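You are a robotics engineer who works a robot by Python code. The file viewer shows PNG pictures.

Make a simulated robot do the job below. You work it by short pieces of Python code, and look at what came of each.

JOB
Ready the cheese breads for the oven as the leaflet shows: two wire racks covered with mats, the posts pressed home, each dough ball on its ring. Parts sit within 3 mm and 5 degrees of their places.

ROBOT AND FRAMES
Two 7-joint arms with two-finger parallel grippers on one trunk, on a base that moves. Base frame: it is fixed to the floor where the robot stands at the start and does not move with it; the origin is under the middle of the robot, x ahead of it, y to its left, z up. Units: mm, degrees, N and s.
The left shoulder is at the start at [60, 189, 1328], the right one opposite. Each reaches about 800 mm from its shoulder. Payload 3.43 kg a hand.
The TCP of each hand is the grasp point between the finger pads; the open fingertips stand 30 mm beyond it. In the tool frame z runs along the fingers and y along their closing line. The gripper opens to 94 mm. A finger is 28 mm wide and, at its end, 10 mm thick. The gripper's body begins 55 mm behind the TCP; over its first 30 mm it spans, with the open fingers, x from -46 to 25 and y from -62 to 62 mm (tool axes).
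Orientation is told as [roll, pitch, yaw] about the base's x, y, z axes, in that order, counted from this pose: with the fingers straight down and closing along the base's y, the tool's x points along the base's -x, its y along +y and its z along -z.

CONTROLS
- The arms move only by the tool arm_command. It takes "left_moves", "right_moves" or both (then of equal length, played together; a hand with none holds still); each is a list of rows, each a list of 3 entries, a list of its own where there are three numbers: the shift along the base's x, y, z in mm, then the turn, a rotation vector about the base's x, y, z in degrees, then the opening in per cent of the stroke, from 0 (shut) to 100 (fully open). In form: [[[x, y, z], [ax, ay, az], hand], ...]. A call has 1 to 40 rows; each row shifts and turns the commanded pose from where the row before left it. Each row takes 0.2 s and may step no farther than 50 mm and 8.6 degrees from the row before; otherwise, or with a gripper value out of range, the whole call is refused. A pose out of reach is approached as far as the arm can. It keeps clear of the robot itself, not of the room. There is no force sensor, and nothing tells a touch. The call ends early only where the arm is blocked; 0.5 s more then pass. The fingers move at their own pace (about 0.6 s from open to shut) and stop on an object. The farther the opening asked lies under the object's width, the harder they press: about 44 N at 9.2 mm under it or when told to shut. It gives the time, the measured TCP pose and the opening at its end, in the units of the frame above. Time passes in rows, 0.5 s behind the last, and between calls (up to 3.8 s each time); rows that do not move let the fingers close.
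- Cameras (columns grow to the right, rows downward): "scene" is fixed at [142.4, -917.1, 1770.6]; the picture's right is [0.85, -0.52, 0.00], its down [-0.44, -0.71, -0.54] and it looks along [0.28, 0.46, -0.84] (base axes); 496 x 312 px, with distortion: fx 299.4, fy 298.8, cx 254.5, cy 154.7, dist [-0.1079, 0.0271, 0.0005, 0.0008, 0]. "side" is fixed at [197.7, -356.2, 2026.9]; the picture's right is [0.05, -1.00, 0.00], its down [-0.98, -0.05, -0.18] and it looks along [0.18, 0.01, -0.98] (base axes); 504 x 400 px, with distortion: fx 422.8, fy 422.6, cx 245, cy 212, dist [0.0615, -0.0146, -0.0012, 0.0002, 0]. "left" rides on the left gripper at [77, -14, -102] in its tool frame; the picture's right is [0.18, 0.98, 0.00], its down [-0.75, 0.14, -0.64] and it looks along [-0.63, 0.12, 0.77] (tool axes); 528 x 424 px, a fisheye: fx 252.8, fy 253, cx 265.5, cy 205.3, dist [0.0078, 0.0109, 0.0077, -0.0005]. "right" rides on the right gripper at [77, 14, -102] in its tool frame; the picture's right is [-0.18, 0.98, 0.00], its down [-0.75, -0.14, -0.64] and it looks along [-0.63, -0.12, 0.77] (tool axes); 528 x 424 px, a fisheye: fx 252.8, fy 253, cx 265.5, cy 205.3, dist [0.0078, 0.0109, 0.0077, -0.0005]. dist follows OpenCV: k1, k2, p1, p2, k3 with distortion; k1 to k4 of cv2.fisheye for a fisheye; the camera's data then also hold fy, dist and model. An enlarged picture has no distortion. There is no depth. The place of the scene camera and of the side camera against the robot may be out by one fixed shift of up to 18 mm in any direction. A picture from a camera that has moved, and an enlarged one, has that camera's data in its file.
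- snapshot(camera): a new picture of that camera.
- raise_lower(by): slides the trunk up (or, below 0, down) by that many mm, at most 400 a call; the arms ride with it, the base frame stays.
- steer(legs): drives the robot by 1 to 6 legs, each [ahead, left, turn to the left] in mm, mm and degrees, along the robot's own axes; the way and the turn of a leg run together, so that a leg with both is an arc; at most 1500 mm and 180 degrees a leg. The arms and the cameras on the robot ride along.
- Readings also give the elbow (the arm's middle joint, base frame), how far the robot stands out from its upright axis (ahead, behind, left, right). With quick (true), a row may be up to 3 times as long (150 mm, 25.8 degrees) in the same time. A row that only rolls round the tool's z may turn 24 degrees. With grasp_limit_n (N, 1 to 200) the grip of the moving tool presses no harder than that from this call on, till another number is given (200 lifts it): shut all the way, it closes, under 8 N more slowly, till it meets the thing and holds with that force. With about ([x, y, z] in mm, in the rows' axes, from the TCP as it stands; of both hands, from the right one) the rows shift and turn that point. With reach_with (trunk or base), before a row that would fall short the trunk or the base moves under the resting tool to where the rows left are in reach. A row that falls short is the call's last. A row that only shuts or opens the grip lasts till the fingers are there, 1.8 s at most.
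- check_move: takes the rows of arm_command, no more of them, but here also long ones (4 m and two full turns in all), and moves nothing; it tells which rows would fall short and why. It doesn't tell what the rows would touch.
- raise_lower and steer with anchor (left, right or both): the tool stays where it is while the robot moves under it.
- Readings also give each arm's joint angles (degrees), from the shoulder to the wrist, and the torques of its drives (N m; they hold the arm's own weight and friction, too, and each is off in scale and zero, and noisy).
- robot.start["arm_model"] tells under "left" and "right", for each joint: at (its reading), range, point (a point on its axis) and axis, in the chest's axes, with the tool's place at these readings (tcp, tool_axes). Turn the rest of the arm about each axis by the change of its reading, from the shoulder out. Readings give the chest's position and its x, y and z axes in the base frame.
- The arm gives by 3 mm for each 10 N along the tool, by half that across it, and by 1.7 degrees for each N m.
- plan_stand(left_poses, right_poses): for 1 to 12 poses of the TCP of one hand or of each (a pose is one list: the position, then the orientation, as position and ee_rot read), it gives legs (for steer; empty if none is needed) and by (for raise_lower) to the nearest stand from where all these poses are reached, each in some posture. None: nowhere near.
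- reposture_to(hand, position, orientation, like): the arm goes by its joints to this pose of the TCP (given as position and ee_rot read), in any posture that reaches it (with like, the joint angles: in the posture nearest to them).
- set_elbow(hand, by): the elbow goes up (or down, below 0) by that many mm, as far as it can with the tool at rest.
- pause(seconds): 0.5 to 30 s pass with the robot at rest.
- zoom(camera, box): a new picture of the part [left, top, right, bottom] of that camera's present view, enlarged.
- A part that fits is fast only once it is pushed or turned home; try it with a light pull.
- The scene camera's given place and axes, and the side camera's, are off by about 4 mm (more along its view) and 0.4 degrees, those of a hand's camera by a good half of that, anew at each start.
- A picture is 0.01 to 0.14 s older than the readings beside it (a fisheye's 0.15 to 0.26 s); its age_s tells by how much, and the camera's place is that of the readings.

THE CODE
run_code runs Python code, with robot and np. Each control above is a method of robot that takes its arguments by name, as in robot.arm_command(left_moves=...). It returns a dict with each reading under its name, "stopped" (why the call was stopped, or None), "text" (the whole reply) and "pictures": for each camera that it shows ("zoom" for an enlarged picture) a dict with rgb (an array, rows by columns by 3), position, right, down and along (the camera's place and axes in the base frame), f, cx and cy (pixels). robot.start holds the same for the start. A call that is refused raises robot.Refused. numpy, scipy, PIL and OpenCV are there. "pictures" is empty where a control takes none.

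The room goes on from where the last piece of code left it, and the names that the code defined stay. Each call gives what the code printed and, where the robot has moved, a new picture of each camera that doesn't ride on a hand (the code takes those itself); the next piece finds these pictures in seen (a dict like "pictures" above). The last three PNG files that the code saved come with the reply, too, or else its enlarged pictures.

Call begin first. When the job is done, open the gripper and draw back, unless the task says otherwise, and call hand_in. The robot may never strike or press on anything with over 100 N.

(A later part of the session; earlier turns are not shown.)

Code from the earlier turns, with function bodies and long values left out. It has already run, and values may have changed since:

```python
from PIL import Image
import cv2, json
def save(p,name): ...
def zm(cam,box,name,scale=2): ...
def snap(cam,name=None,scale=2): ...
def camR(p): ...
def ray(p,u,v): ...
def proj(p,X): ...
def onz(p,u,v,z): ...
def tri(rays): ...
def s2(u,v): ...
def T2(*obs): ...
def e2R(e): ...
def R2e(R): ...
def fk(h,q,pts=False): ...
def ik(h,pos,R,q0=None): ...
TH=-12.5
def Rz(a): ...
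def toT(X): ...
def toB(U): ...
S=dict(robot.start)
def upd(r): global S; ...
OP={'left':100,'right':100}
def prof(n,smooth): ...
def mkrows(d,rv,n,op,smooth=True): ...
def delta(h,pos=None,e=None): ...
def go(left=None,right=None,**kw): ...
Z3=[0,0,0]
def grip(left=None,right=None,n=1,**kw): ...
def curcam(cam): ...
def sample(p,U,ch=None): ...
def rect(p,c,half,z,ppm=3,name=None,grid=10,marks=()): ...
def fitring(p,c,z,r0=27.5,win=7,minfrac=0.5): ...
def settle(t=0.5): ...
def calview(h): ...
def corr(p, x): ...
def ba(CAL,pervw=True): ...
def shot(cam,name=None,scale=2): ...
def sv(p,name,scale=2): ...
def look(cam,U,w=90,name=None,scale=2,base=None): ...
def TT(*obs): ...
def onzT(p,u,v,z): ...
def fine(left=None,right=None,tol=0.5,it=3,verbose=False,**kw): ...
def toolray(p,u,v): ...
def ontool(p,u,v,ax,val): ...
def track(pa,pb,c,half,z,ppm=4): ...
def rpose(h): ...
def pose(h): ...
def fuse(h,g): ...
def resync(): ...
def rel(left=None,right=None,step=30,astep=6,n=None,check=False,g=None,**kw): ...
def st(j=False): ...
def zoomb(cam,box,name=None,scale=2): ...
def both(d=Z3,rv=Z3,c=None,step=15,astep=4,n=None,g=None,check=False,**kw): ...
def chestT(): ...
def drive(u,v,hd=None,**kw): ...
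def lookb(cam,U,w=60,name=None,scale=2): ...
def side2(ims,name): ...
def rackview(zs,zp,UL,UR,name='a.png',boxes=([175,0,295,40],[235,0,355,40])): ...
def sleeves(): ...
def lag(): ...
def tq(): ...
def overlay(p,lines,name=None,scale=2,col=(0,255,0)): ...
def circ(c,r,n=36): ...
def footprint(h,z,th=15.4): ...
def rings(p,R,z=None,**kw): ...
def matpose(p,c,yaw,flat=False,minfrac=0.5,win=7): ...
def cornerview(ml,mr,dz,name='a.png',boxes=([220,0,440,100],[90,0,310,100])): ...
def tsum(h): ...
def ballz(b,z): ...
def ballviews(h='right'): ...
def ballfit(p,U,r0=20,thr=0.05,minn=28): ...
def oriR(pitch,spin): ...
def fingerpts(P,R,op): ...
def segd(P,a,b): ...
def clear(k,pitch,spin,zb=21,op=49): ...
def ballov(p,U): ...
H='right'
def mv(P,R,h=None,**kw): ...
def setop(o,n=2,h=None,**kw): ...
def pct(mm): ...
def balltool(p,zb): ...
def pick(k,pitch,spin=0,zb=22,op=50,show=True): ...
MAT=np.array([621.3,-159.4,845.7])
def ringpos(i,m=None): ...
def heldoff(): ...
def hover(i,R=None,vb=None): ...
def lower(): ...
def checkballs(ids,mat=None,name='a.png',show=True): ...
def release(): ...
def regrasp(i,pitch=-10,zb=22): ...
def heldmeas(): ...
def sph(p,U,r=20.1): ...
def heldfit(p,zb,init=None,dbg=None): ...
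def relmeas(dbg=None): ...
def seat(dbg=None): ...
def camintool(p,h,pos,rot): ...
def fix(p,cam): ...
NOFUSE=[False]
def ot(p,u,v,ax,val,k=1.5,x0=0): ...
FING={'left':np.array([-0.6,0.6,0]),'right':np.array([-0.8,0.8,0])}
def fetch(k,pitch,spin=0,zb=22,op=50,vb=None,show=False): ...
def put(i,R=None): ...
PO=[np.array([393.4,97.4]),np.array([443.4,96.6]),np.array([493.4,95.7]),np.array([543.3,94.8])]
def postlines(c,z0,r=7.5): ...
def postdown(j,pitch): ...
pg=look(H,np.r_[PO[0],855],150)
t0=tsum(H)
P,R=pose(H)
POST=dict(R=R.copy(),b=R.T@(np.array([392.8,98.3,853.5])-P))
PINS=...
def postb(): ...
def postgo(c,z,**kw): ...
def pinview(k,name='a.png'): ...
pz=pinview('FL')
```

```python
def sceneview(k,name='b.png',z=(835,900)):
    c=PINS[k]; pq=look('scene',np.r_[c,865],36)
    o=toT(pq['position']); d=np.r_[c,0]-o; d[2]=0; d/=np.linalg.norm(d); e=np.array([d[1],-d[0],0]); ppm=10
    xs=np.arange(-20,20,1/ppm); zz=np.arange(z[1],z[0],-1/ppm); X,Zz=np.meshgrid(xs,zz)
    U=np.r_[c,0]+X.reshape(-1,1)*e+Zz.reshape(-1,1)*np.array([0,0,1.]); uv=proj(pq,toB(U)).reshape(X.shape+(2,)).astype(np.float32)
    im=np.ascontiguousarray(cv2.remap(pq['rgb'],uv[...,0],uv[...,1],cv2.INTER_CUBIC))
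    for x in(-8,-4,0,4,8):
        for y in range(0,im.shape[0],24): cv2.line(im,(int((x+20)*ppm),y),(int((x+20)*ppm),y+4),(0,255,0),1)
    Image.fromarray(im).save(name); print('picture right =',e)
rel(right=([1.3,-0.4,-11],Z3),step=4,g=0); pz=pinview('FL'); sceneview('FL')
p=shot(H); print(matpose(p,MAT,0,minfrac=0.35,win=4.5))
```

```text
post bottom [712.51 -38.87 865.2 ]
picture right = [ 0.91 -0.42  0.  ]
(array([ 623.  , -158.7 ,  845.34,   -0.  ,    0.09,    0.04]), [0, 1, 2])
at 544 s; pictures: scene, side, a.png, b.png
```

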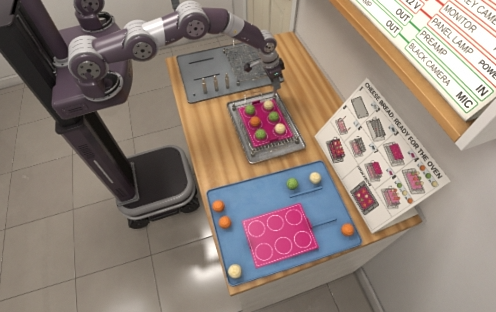

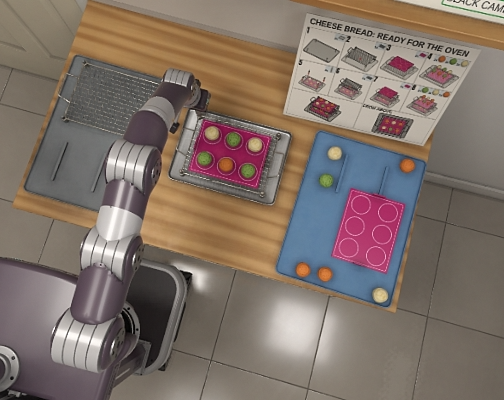

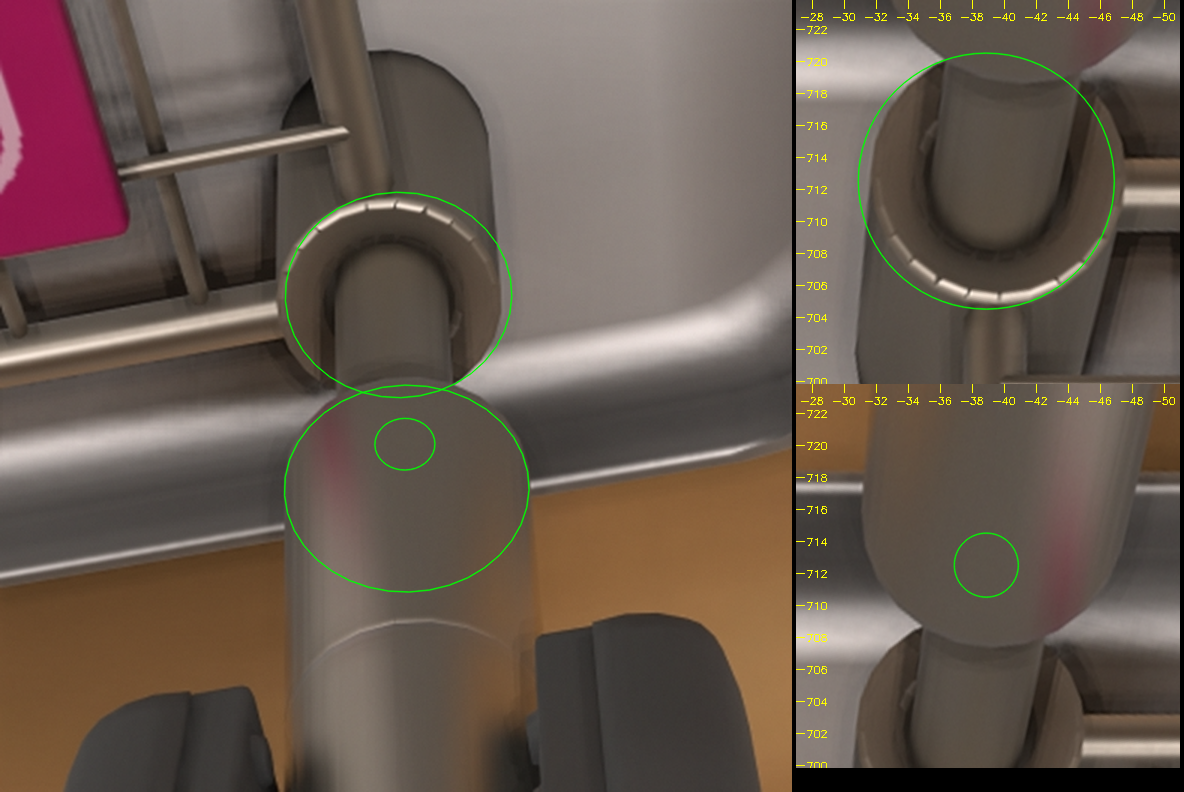

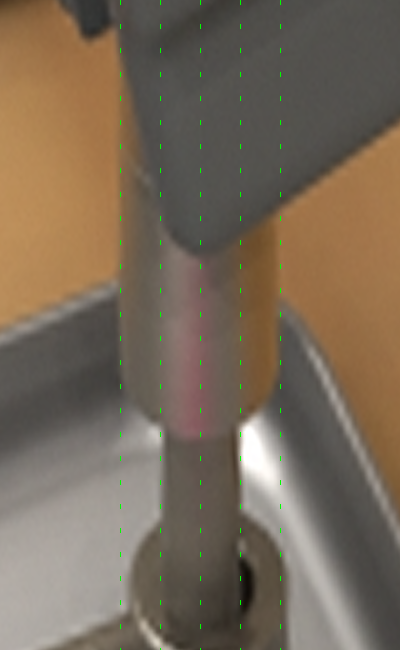

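```python
NOFUSE[0]=True
rel(right=([0.0,-0.7,0],Z3),g=0); t0=tsum(H)
def push(steps,maxlag=4):
    for dz in steps:
        rel(**{H:([0,0,-dz],Z3)},step=2,g=0); l=lag()[H]; zc=postb()[2]
        print('cmd bottom %.1f actual %.1f'%(zc,zc+l[2]),'lag',l,'dT %.1f'%(tsum(H)-t0))
        if l[2]>maxlag: return False
    return True
push([3,3,3,3,3,3,2,2],3.5)
pz=look(H,np.r_[PINS['FL'],852],70,'a.png',scale=1.5); sceneview('FL',z=(825,890))
```

```text
cmd bottom 862.5 actual 862.2 lag [-0.1  1.5 -0.3] dT 0.1
cmd bottom 859.5 actual 859.5 lag [ 0.8 -0.2  0. ] dT 0.3
cmd bottom 856.5 actual 858.0 lag [0.4 0.5 1.5] dT 0.3
cmd bottom 853.5 actual 853.0 lag [-0.4  0.1 -0.5] dT -0.2
cmd bottom 850.5 actual 850.7 lag [ 0.1 -0.1  0.2] dT 0.7
cmd bottom 847.5 actual 848.7 lag [ 0.  -0.1  1.2] dT 2.9
cmd bottom 845.5 actual 846.5 lag [0.8 0.5 1. ] dT 2.1
cmd bottom 843.5 actual 843.8 lag [-0.4  0.5  0.3] dT 4.3
picture right = [ 0.91 -0.42  0.  ]
at 551 s; pictures: scene, side, a.png, b.png
```

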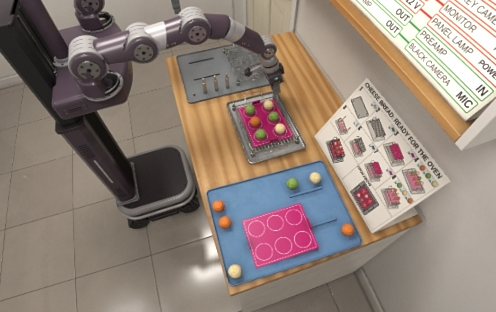

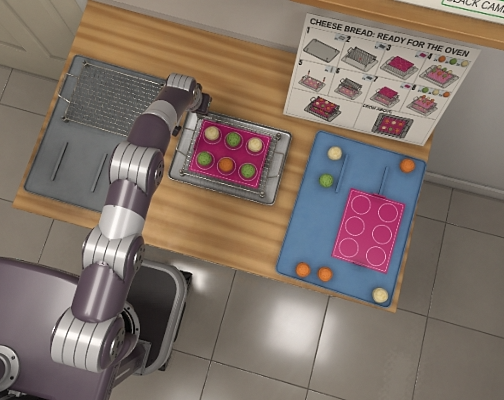

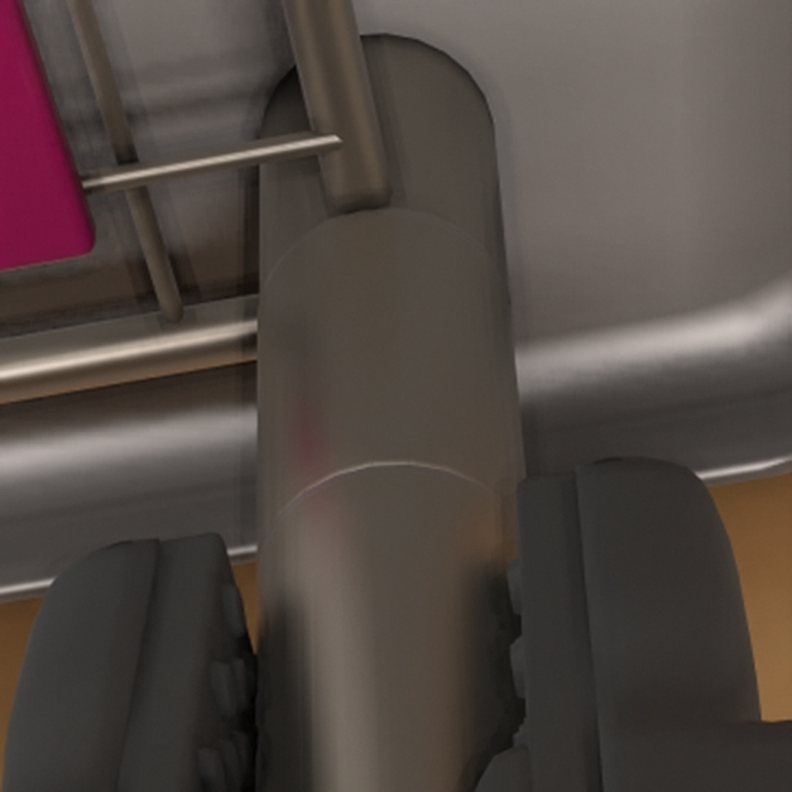

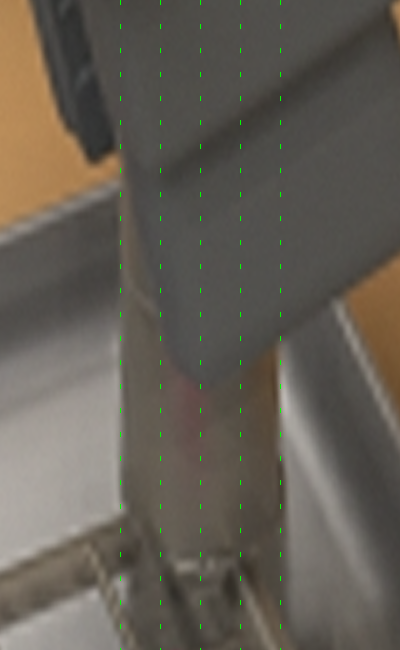

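```python
push([1.5]*6,9)
pz=look(H,np.r_[PINS['FL'],852],70,'a.png',scale=1.5)
```

```text
cmd bottom 842.0 actual 843.8 lag [-0.6  0.6  1.8] dT 5.7
cmd bottom 840.5 actual 843.8 lag [-0.8  0.6  3.3] dT 9.1
cmd bottom 839.0 actual 843.8 lag [-0.7  0.5  4.8] dT 13.5
cmd bottom 837.5 actual 843.8 lag [-0.8  0.6  6.3] dT 17.0
cmd bottom 836.0 actual 843.8 lag [-0.7  0.5  7.8] dT 19.0
cmd bottom 834.5 actual 843.8 lag [-0.8  0.6  9.3] dT 22.8
at 555 s; pictures: scene, side, a.png
```

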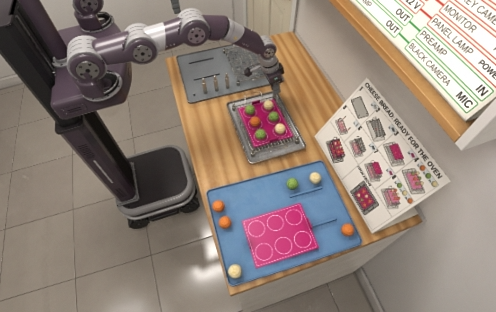

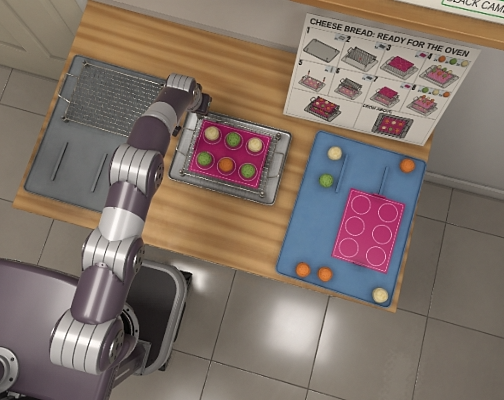

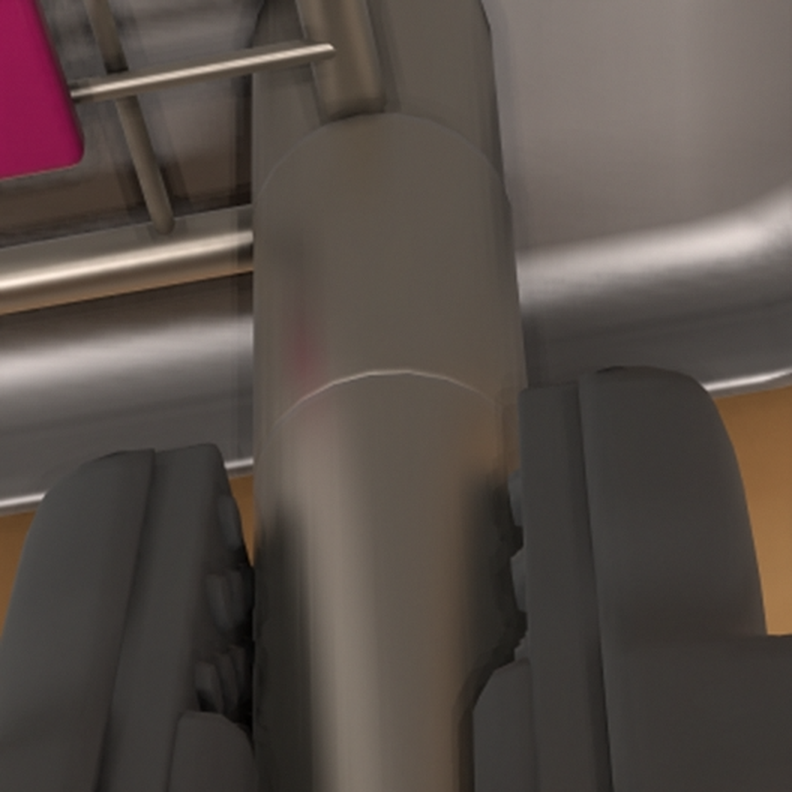

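```python
box=None
def seam(k,name=None):
    p=shot(H); u,v=proj(p,toB(postb()+[0,0,0]))[0]; return zoomb(H,[235,100,295,160],name,1.2)
rel(right=([0,0,843.8-postb()[2]],Z3),step=3,g=0); settle(); print(lag()[H],round(tsum(H)-t0,1)); a=seam('FL'); ims=[a['rgb']]
for j in range(3):
    rel(right=([0,0,0.7],Z3),g=0); settle(); print(postb()[2],lag()[H],round(tsum(H)-t0,1)); ims.append(seam('FL')['rgb'])
side2([ims[0],ims[2],ims[3]],'a.png')
```

```text
[-0.6  0.6 -0. ] 1.7
844.5 [-0.7  0.5 -0.7] 0.3
845.2 [-0.7  0.5 -1.4] 0.4
845.9000000000001 [-0.7  0.4 -2.1] -1.1
at 561 s; pictures: scene, side, a.png
```

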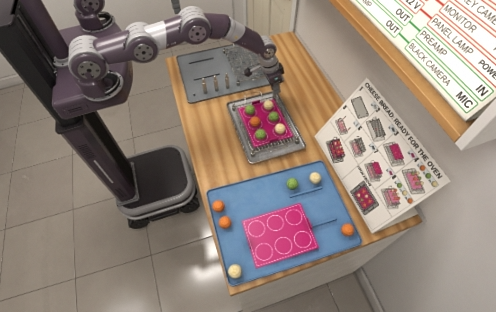

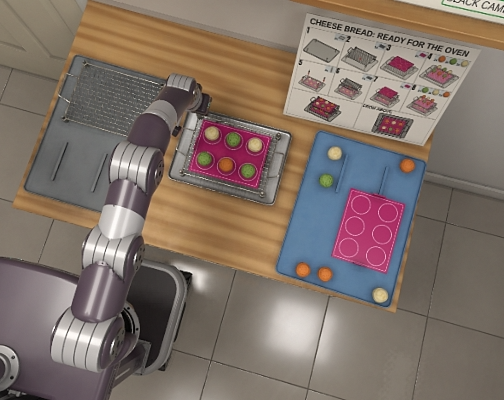

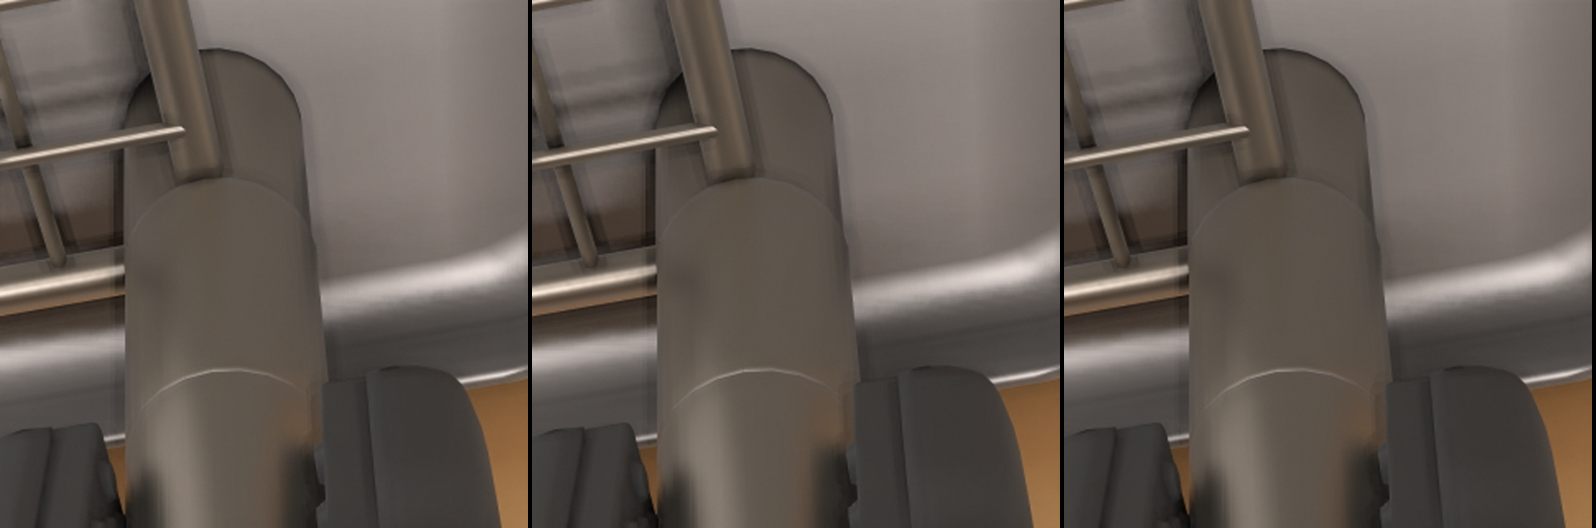

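```python
ims=[a['rgb']]
for j in range(2):
    rel(right=([0,0,0.7],Z3),g=0); settle(); print(postb()[2],lag()[H],round(tsum(H)-t0,1)); ims.append(seam('FL')['rgb'])
side2(ims,'a.png')
rel(right=([0,0,-2.4],Z3),g=0); settle(); print(postb()[2],lag()[H],round(tsum(H)-t0,1))
```

```text
846.6000000000001 [-0.7  0.4 -2.8] -0.8
847.3000000000002 [-0.6  0.6 -3.5] -5.8
844.9000000000002 [-0.6  0.6 -1.1] -0.3
at 564 s; pictures: scene, side, a.png
```

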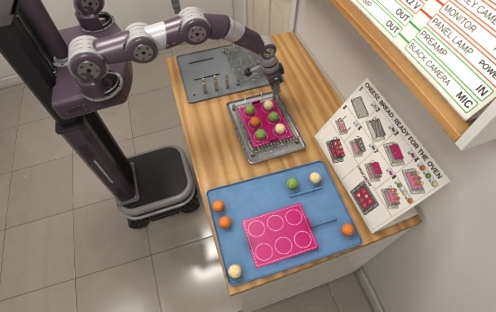

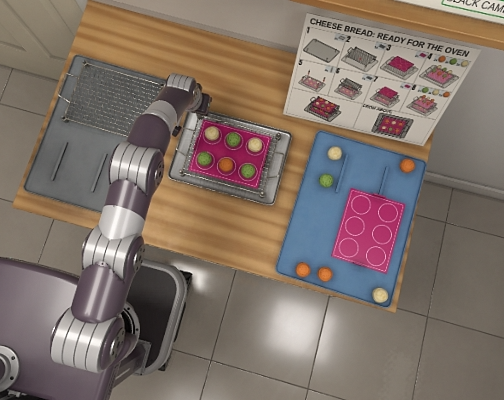

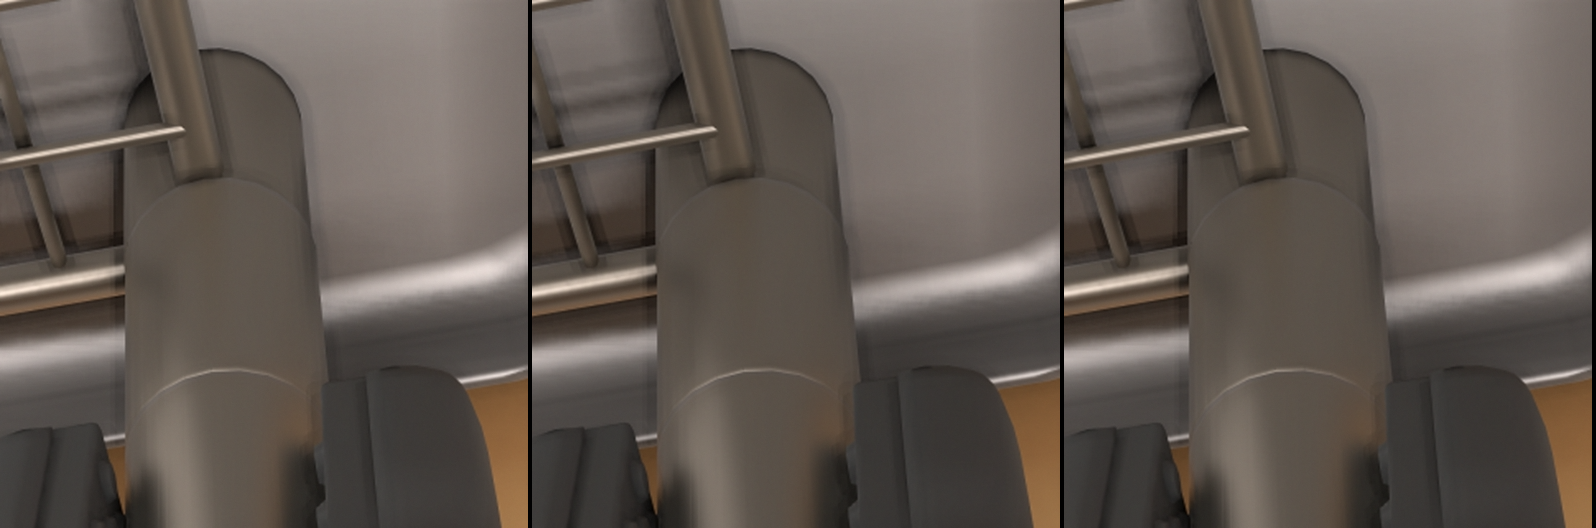

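```python
def postrelease():
    setop(pct(30),n=3); settle(); P=pose(H)[0]; NOFUSE[0]=False
    mv(P+[0,0,30],None,step=6); mv(P+[0,0,85],None,step=15)
def topost(j):
    P=pose(H)[0]; mv([560,P[1],max(P[2],1000)],oriR(-14,0)); drive(43,265,hd=TH)
    return postdown(j,-14)
postrelease(); pq=look('scene',np.r_[PINS['FL'],875],45,'b.png',scale=1.3)
PO=[c+[-0.3,0.5] for c in PO]
pz=topost(1)
```

```text
left est [ 419.84  519.37 1081.2 ] [ 0.02 -0.04 -0.02] read [ 419.71  519.97 1081.9 ] [ 0.  -0.2 -0. ] open 30.2 
right est [438.3   96.37 883.03] [ -0.07 -14.1    0.27] read [437.67  96.11 882.4 ] [ -0.2 -14.3   0.4] open 31.0 
t 578.9 chest [  42.72  265.64 1204.7 ]
at 579 s; pictures: scene, side, b.png, a.png
```

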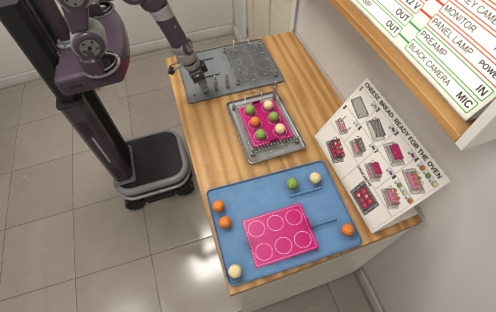

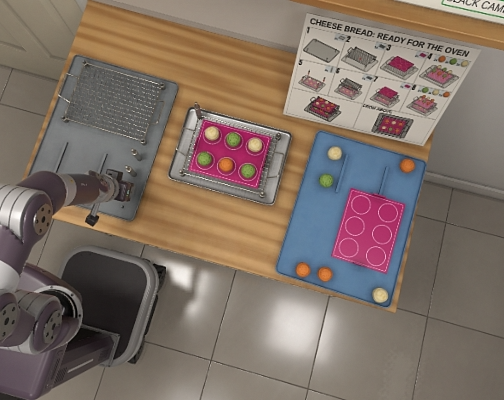

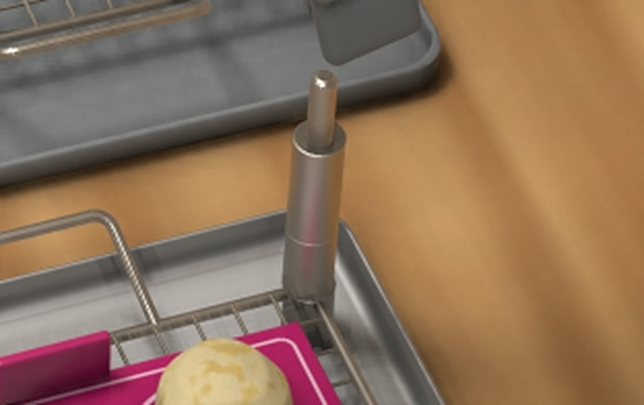

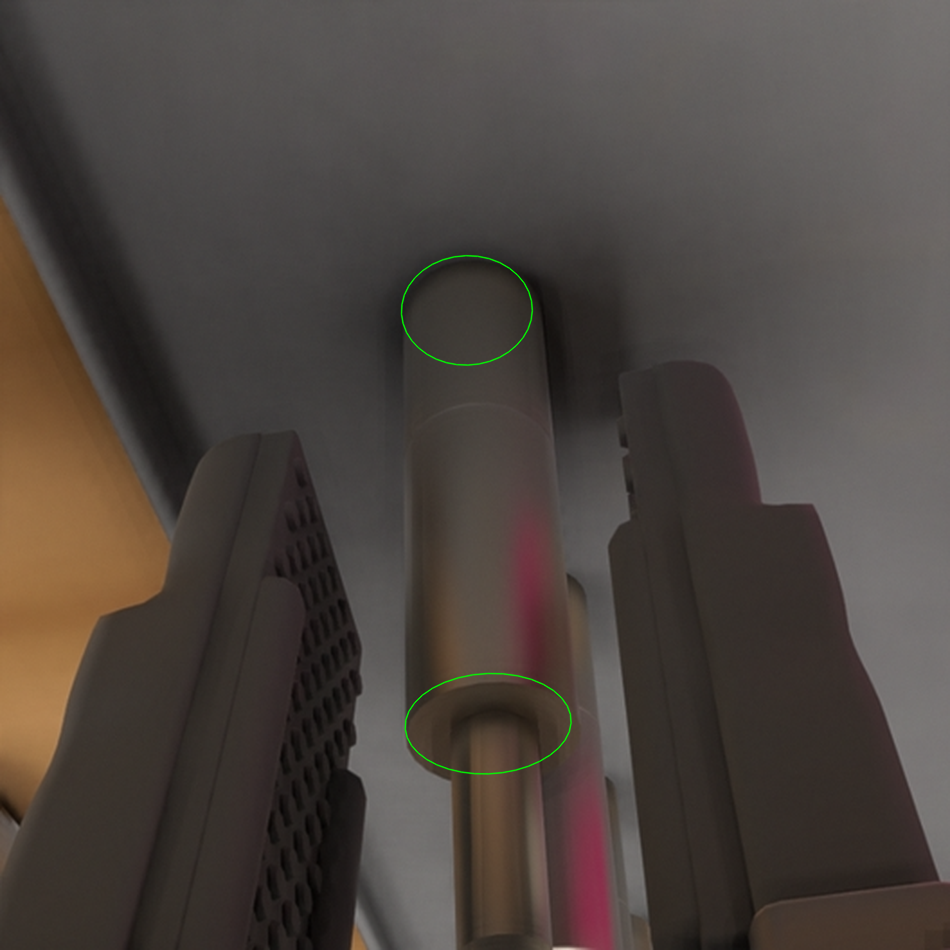

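```python
def postgrip(j,d):
    rel(right=([0,d[1],0],Z3),g=0)
    setop(0,n=3,grasp_limit_n=10); settle(); setop(0,n=3,grasp_limit_n=200); settle(); print('opening',S['right_opening'])
    P,R=pose(H); c=P+R@(FING[H]+[0,0,15]); POST.update(R=R.copy(),b=R.T@(np.array([PO[j][0]+d[0],c[1],823.5])-P)); print(POST['b'])
    t0=tsum(H)
    for dz in(4,10,16):
        rel(right=([0,0,dz],Z3),step=3,g=0); print(dz,round(tsum(H)-t0,1),lag()[H])
    mv(P+[0,0,105],None,step=15); mv([540,P[1],P[2]+105],POST['R'])
def topin(k):
    drive(43,PINS[k][1]+175)
    postgo(PINS[k],940); postgo(PINS[k],925); postgo(PINS[k],890,step=10); settle(); shot(H); postgo(PINS[k],867,step=6)
    pz=pinview(k); sceneview(k); return pz
PINS={k:v+[0.7,-0.2] for k,v in PINS.items()}
postgrip(1,[1.0,0.6]); pz=topin('FR')
```

```text
opening 14.7
[ 8.87  0.85 59.15]
4 0.3 [-0.3  0.3 -0.1]
10 0.4 [1.1 1.2 0.2]
16 0.4 [ 0.1 -1.5 -0.1]
post bottom [ 711.39 -279.45  866.74]
picture right = [ 0.84 -0.54  0.  ]
at 599 s; pictures: scene, side, a.png, b.png
```

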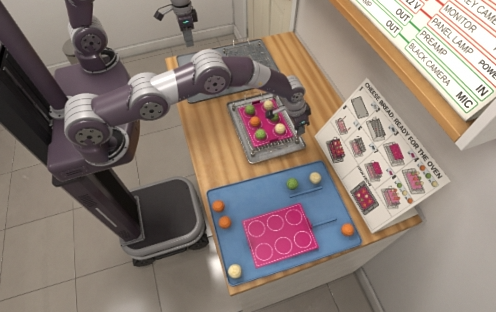

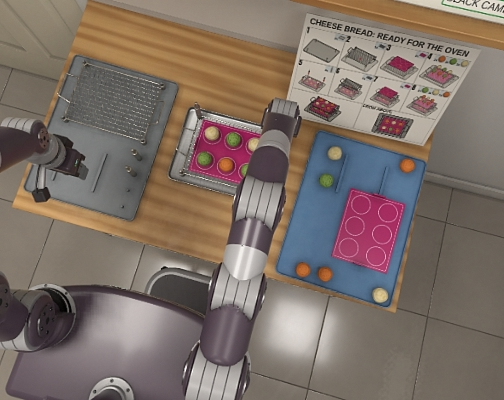

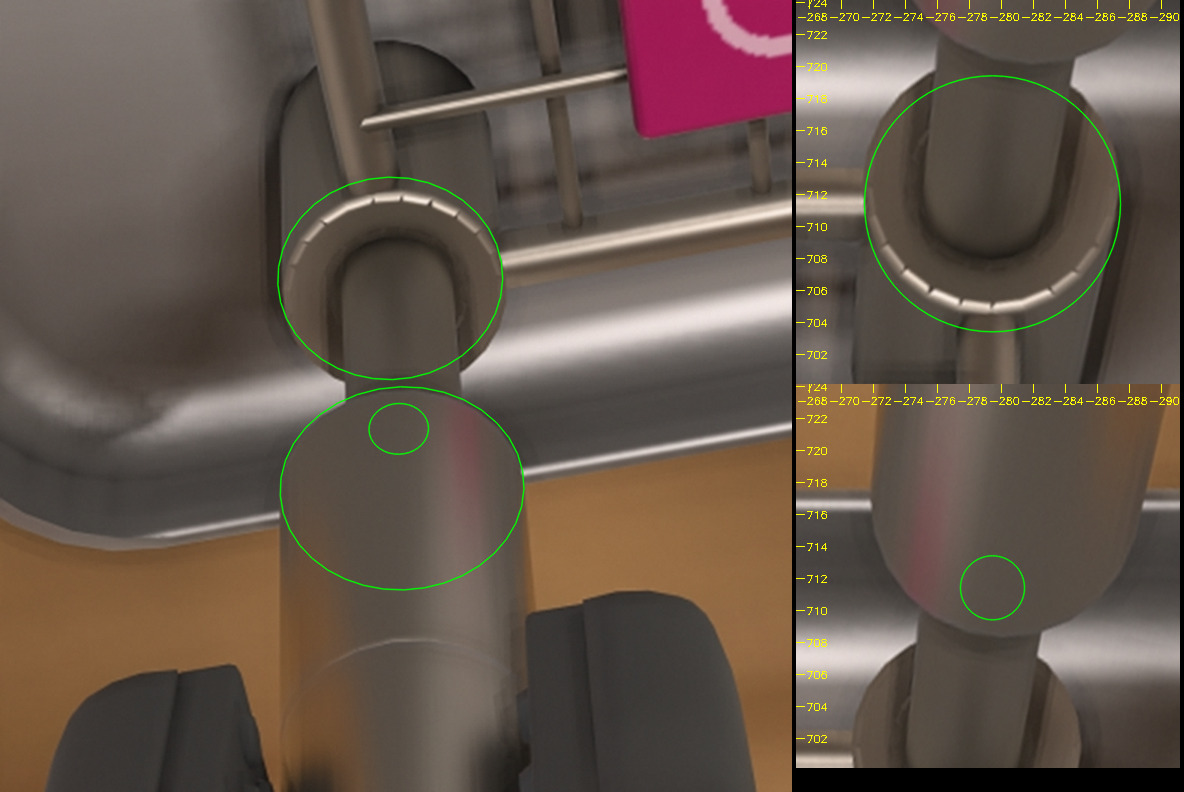

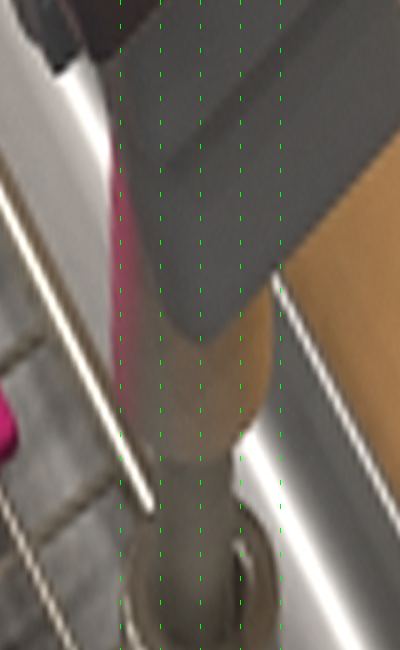

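```python
def insert(d):
    global t0
    NOFUSE[0]=True
    rel(right=([d[0],d[1],0],Z3),g=0); t0=tsum(H)
    z=postb()[2]
    ok=push([z-861,3,3,4,3,2,2],3.5)
    if not ok: print('blocked'); return False
    push([2,2,2,2,2,1.5],12); settle(); return True
def pulltest(k):
    l=lag()[H][2]; z0=postb()[2]+l; ims=[seam(k)['rgb']]
    rel(right=([0,0,l],Z3),step=3,g=0); settle(); print('unloaded',round(tsum(H)-t0,1)); up=0
    for j in range(6):
        rel(right=([0,0,0.7],Z3),g=0); settle(); up+=0.7; dT=tsum(H)-t0; print('pull',round(up,1),lag()[H],round(dT,1))
        if dT<-2.8: break
    ims.append(seam(k)['rgb']); side2(ims,'a.png')
    rel(right=([0,0,-2.0],Z3),g=0); settle(); print('eased',round(tsum(H)-t0,1))
if insert([0.7,0.1]): pulltest('FR')
```

```text
cmd bottom 861.0 actual 861.2 lag [1.5 0.1 0.2] dT 0.2
cmd bottom 858.0 actual 858.3 lag [-0.5 -0.5  0.3] dT 0.5
cmd bottom 855.0 actual 855.4 lag [-0.1  0.5  0.4] dT 0.9
cmd bottom 851.0 actual 851.4 lag [ 0.2 -0.   0.4] dT 1.6
cmd bottom 848.0 actual 847.6 lag [-0.5 -0.4 -0.4] dT 0.9
cmd bottom 846.0 actual 845.4 lag [-0.6  1.4 -0.6] dT -0.2
cmd bottom 844.0 actual 843.9 lag [ 0.7 -0.8 -0.1] dT 0.0
cmd bottom 842.0 actual 844.4 lag [0.8 0.2 2.4] dT 3.6
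cmd bottom 840.0 actual 844.4 lag [0.8 0.2 4.4] dT 8.7
cmd bottom 838.0 actual 843.0 lag [-0.2  0.4  5. ] dT 14.3
cmd bottom 836.0 actual 843.0 lag [-0.1  0.6  7. ] dT 15.8
cmd bottom 834.0 actual 843.0 lag [-0.2  0.6  9. ] dT 21.2
cmd bottom 832.5 actual 843.0 lag [-0.1  0.6 10.5] dT 23.3
unloaded 1.7
pull 0.7 [-0.   0.7 -0.6] 1.6
pull 1.4 [-0.3  0.6 -1.3] 0.9
pull 2.1 [-0.3  0.5 -2. ] -5.5
eased 0.5
at 616 s; pictures: scene, side, a.png
```

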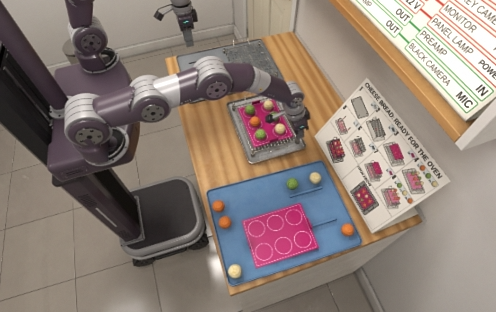

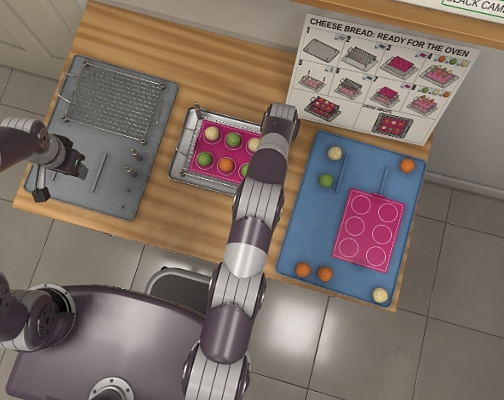

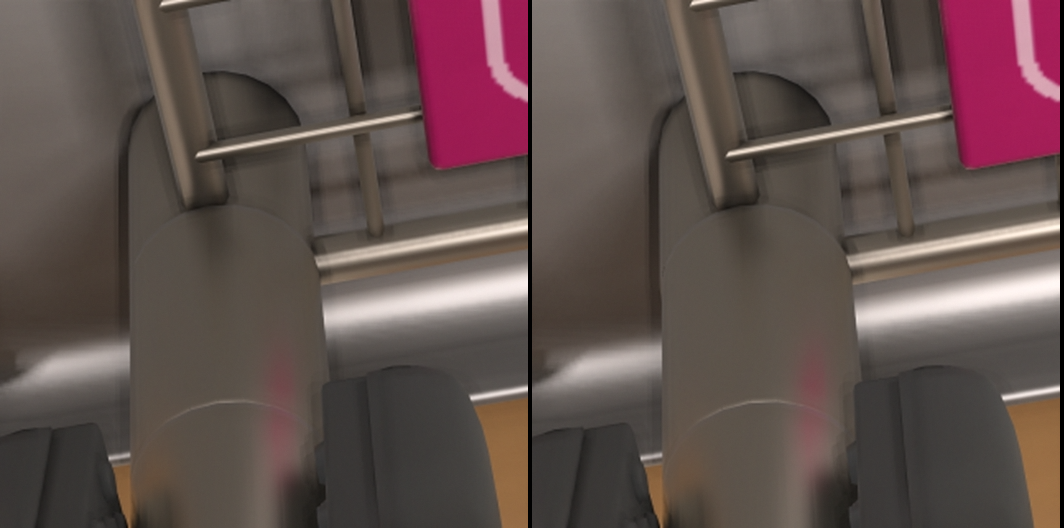

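```python
postrelease(); pz=topost(2)
```

```text
left est [ 423.94  515.71 1082.47] [ 0.11 -0.03 -0.69] read [ 423.85  516.07 1081.4 ] [ 0.   0.  -0.7] open 30.2 
right est [488.74  95.51 882.46] [  0.01 -14.03   0.02] read [488.72  95.03 881.  ] [  0.  -14.1   0.1] open 30.7 
t 630.5 chest [  44.36  266.11 1213.  ]
at 631 s; pictures: scene, side, a.png
```

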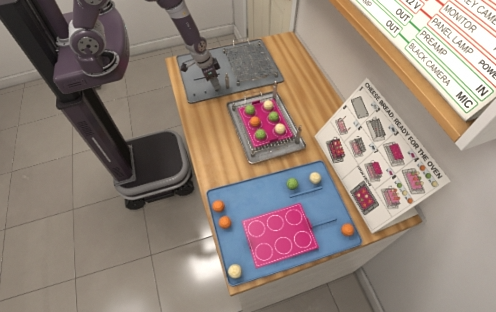

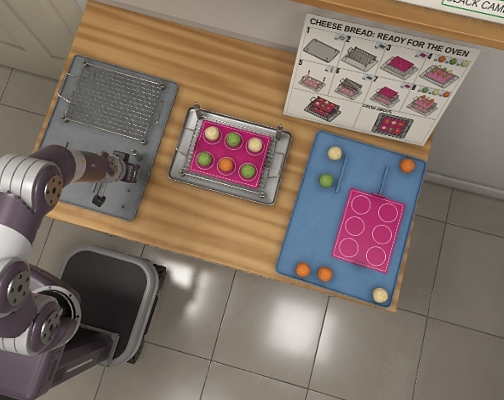

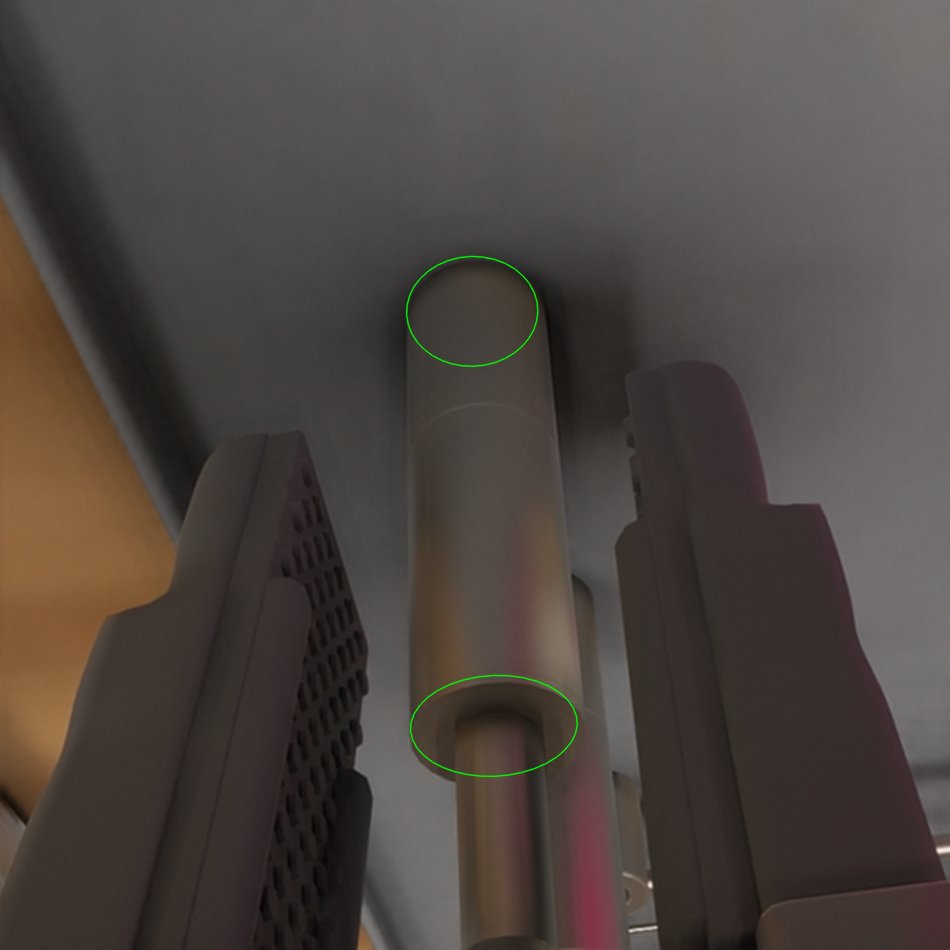

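```python
postgrip(2,[1.0,0.3]); pz=topin('NR')
```

```text
opening 14.8
[ 9.09  0.79 58.5 ]
4 -0.3 [0.7 0.3 0.9]
10 0.2 [ 1.3 -1.2  1.1]
16 -0.1 [-0.9 -1.8  0.5]
post bottom [ 532.75 -279.25  867.41]
picture right = [ 0.95 -0.32  0.  ]
at 649 s; pictures: scene, side, a.png, b.png
```

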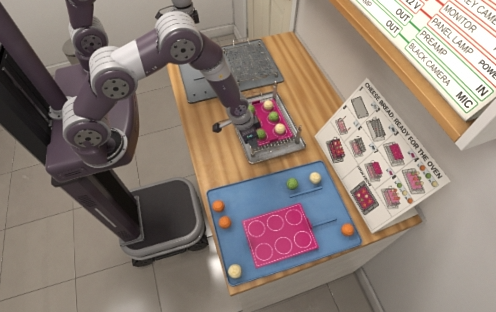

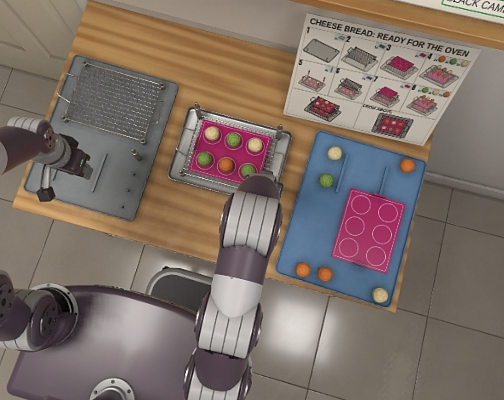

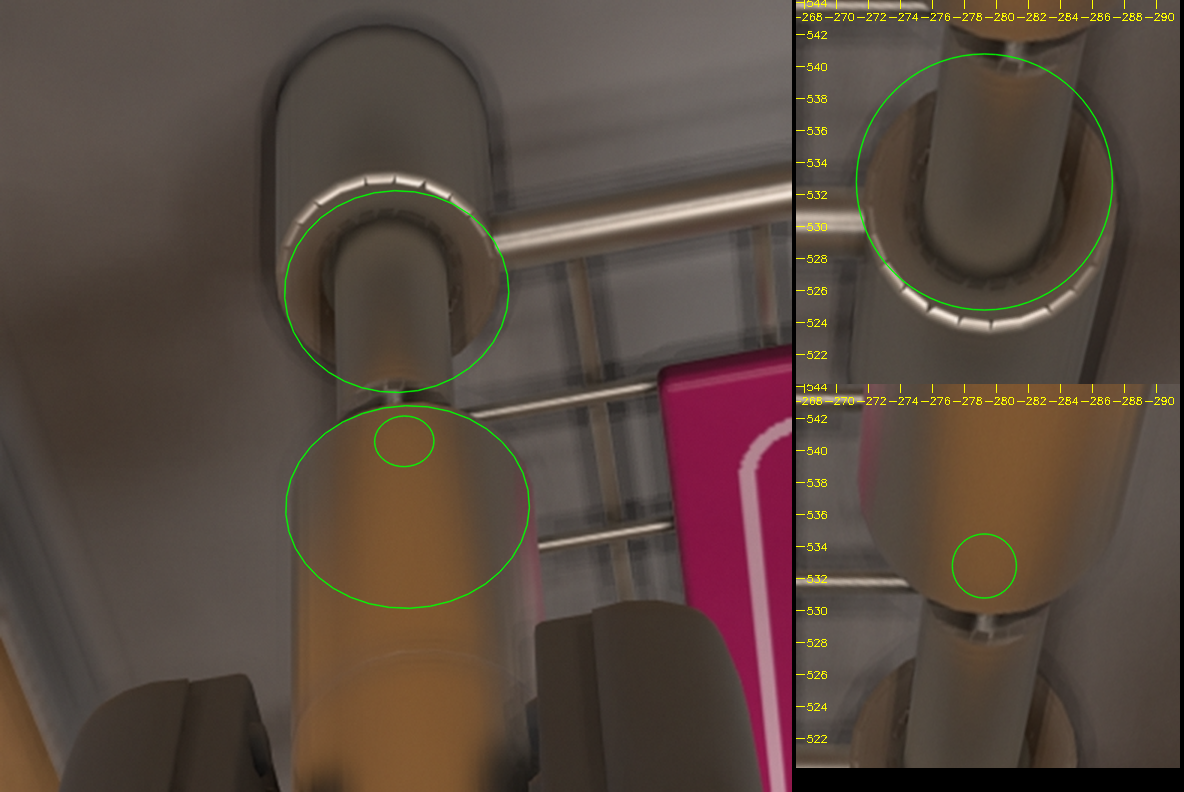

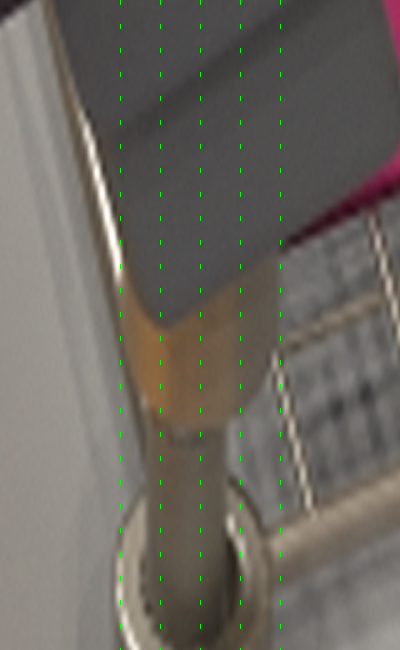

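```python
if insert([-1.45,-0.7]): pulltest('NR')
```

```text
cmd bottom 861.0 actual 862.7 lag [0.3 1.3 1.7] dT 2.7
cmd bottom 858.0 actual 858.2 lag [-0.2 -0.   0.2] dT 0.3
cmd bottom 855.0 actual 856.0 lag [-0.3  1.1  1. ] dT 1.3
cmd bottom 851.0 actual 851.0 lag [-0.4  0.6  0. ] dT -0.1
cmd bottom 848.0 actual 849.8 lag [-0.   0.2  1.8] dT -0.2
cmd bottom 846.0 actual 846.9 lag [-0.2  0.3  0.9] dT 1.3
cmd bottom 844.0 actual 844.6 lag [ 1.8 -0.7  0.6] dT 2.1
cmd bottom 842.0 actual 843.9 lag [1.4 0.  1.9] dT 4.2
cmd bottom 840.0 actual 843.9 lag [1.3 0.  3.9] dT 8.5
cmd bottom 838.0 actual 843.8 lag [1.4 0.  5.8] dT 12.1
cmd bottom 836.0 actual 843.8 lag [1.3 0.1 7.8] dT 18.0
cmd bottom 834.0 actual 843.8 lag [1.3 0.1 9.8] dT 20.8
cmd bottom 832.5 actual 843.8 lag [ 1.3  0.1 11.3] dT 21.0
unloaded 0.9
pull 0.7 [ 0.3 -1.4  0.4] 1.5
pull 1.4 [ 1.7 -1.2  0. ] 1.0
pull 2.1 [ 1.7 -1.2 -0.7] 1.1
pull 2.8 [0.8 0.9 0.7] 1.2
pull 3.5 [ 0.8 -0.8  1. ] 1.4
pull 4.2 [ 0.9 -0.3  0.1] -0.0
eased 3.1
at 671 s; pictures: scene, side, a.png
```

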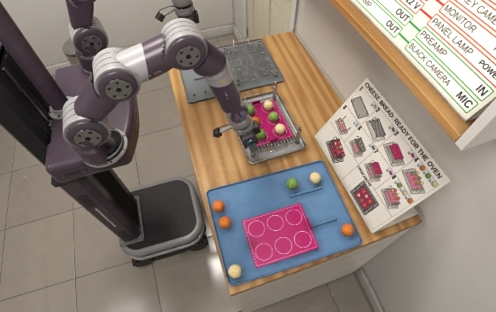

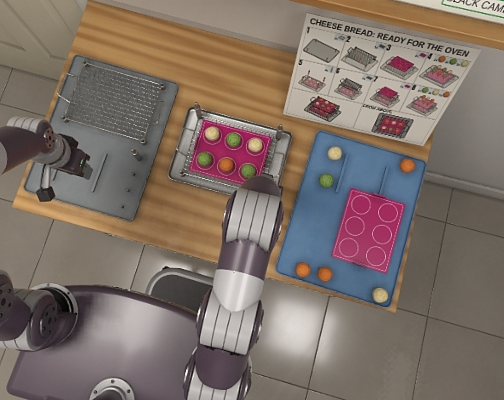

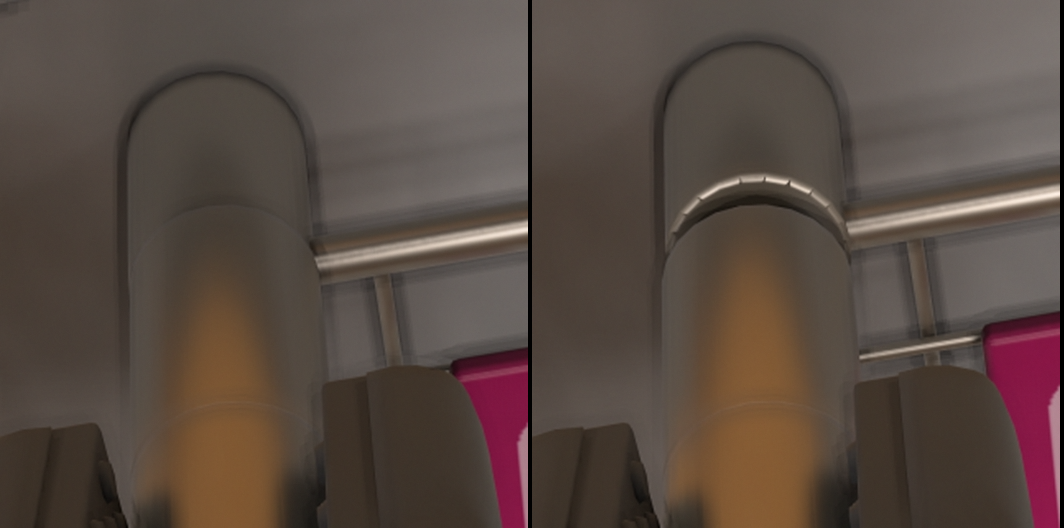

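```python
rel(right=([0.7,-0.2,0],Z3),g=0)
def push2(steps,maxlag=20,wait=0.5):
    ims=[]
    for dz in steps:
        rel(**{H:([0,0,-dz],Z3)},step=2,g=0); settle(wait); l=lag()[H]; zc=postb()[2]
        print('cmd %.1f actual %.1f'%(zc,zc+l[2]),'lag',l,'dT %.1f'%(tsum(H)-t0),S[H+'_joint torques'][1:6],np.round(R2e(rpose(H)[1]),1),S['chest position'][2])
        ims.append(seam('')['rgb'])
        if l[2]>maxlag: break
    return ims
ims=push2([3,3,3,3,2,2,2])
side2([ims[0],ims[3],ims[-1]],'a.png')
```

```text
cmd 843.0 actual 844.3 lag [ 1.1 -1.   1.3] dT 0.4 [-12.54, -10.13, -1.83, -0.14, -0.46] [  0.1 -14.    0.3] 1212.3
cmd 840.0 actual 844.2 lag [ 1.2 -0.9  4.2] dT 3.9 [-10.71, -8.59, -1.71, -0.14, -0.55] [  0.1 -14.1   0.3] 1213.3
cmd 837.0 actual 844.2 lag [ 1.1 -0.9  7.2] dT 10.7 [-7.9, -5.45, -0.89, -0.14, -0.12] [  0.1 -14.3   0.3] 1212.7
cmd 834.0 actual 844.2 lag [ 1.1 -0.8 10.2] dT 15.1 [-5.59, -3.67, -0.54, -0.12, -0.17] [  0.  -14.3   0.2] 1212.1
cmd 832.0 actual 844.2 lag [ 1.1 -0.8 12.2] dT 18.6 [-3.83, -2.3, -0.2, -0.09, -0.11] [  0.  -14.3   0.2] 1212.1
cmd 830.0 actual 844.2 lag [ 1.1 -0.7 14.2] dT 23.7 [-1.85, 0.02, 0.58, -0.1, 0.17] [ -0.1 -14.4   0.3] 1212.8
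cmd 828.0 actual 844.1 lag [ 0.9 -0.7 16.1] dT 28.0 [0.13, 1.7, 1.23, -0.05, 0.5] [ -0.1 -14.6   0.3] 1212.8
at 680 s; pictures: scene, side, a.png
```

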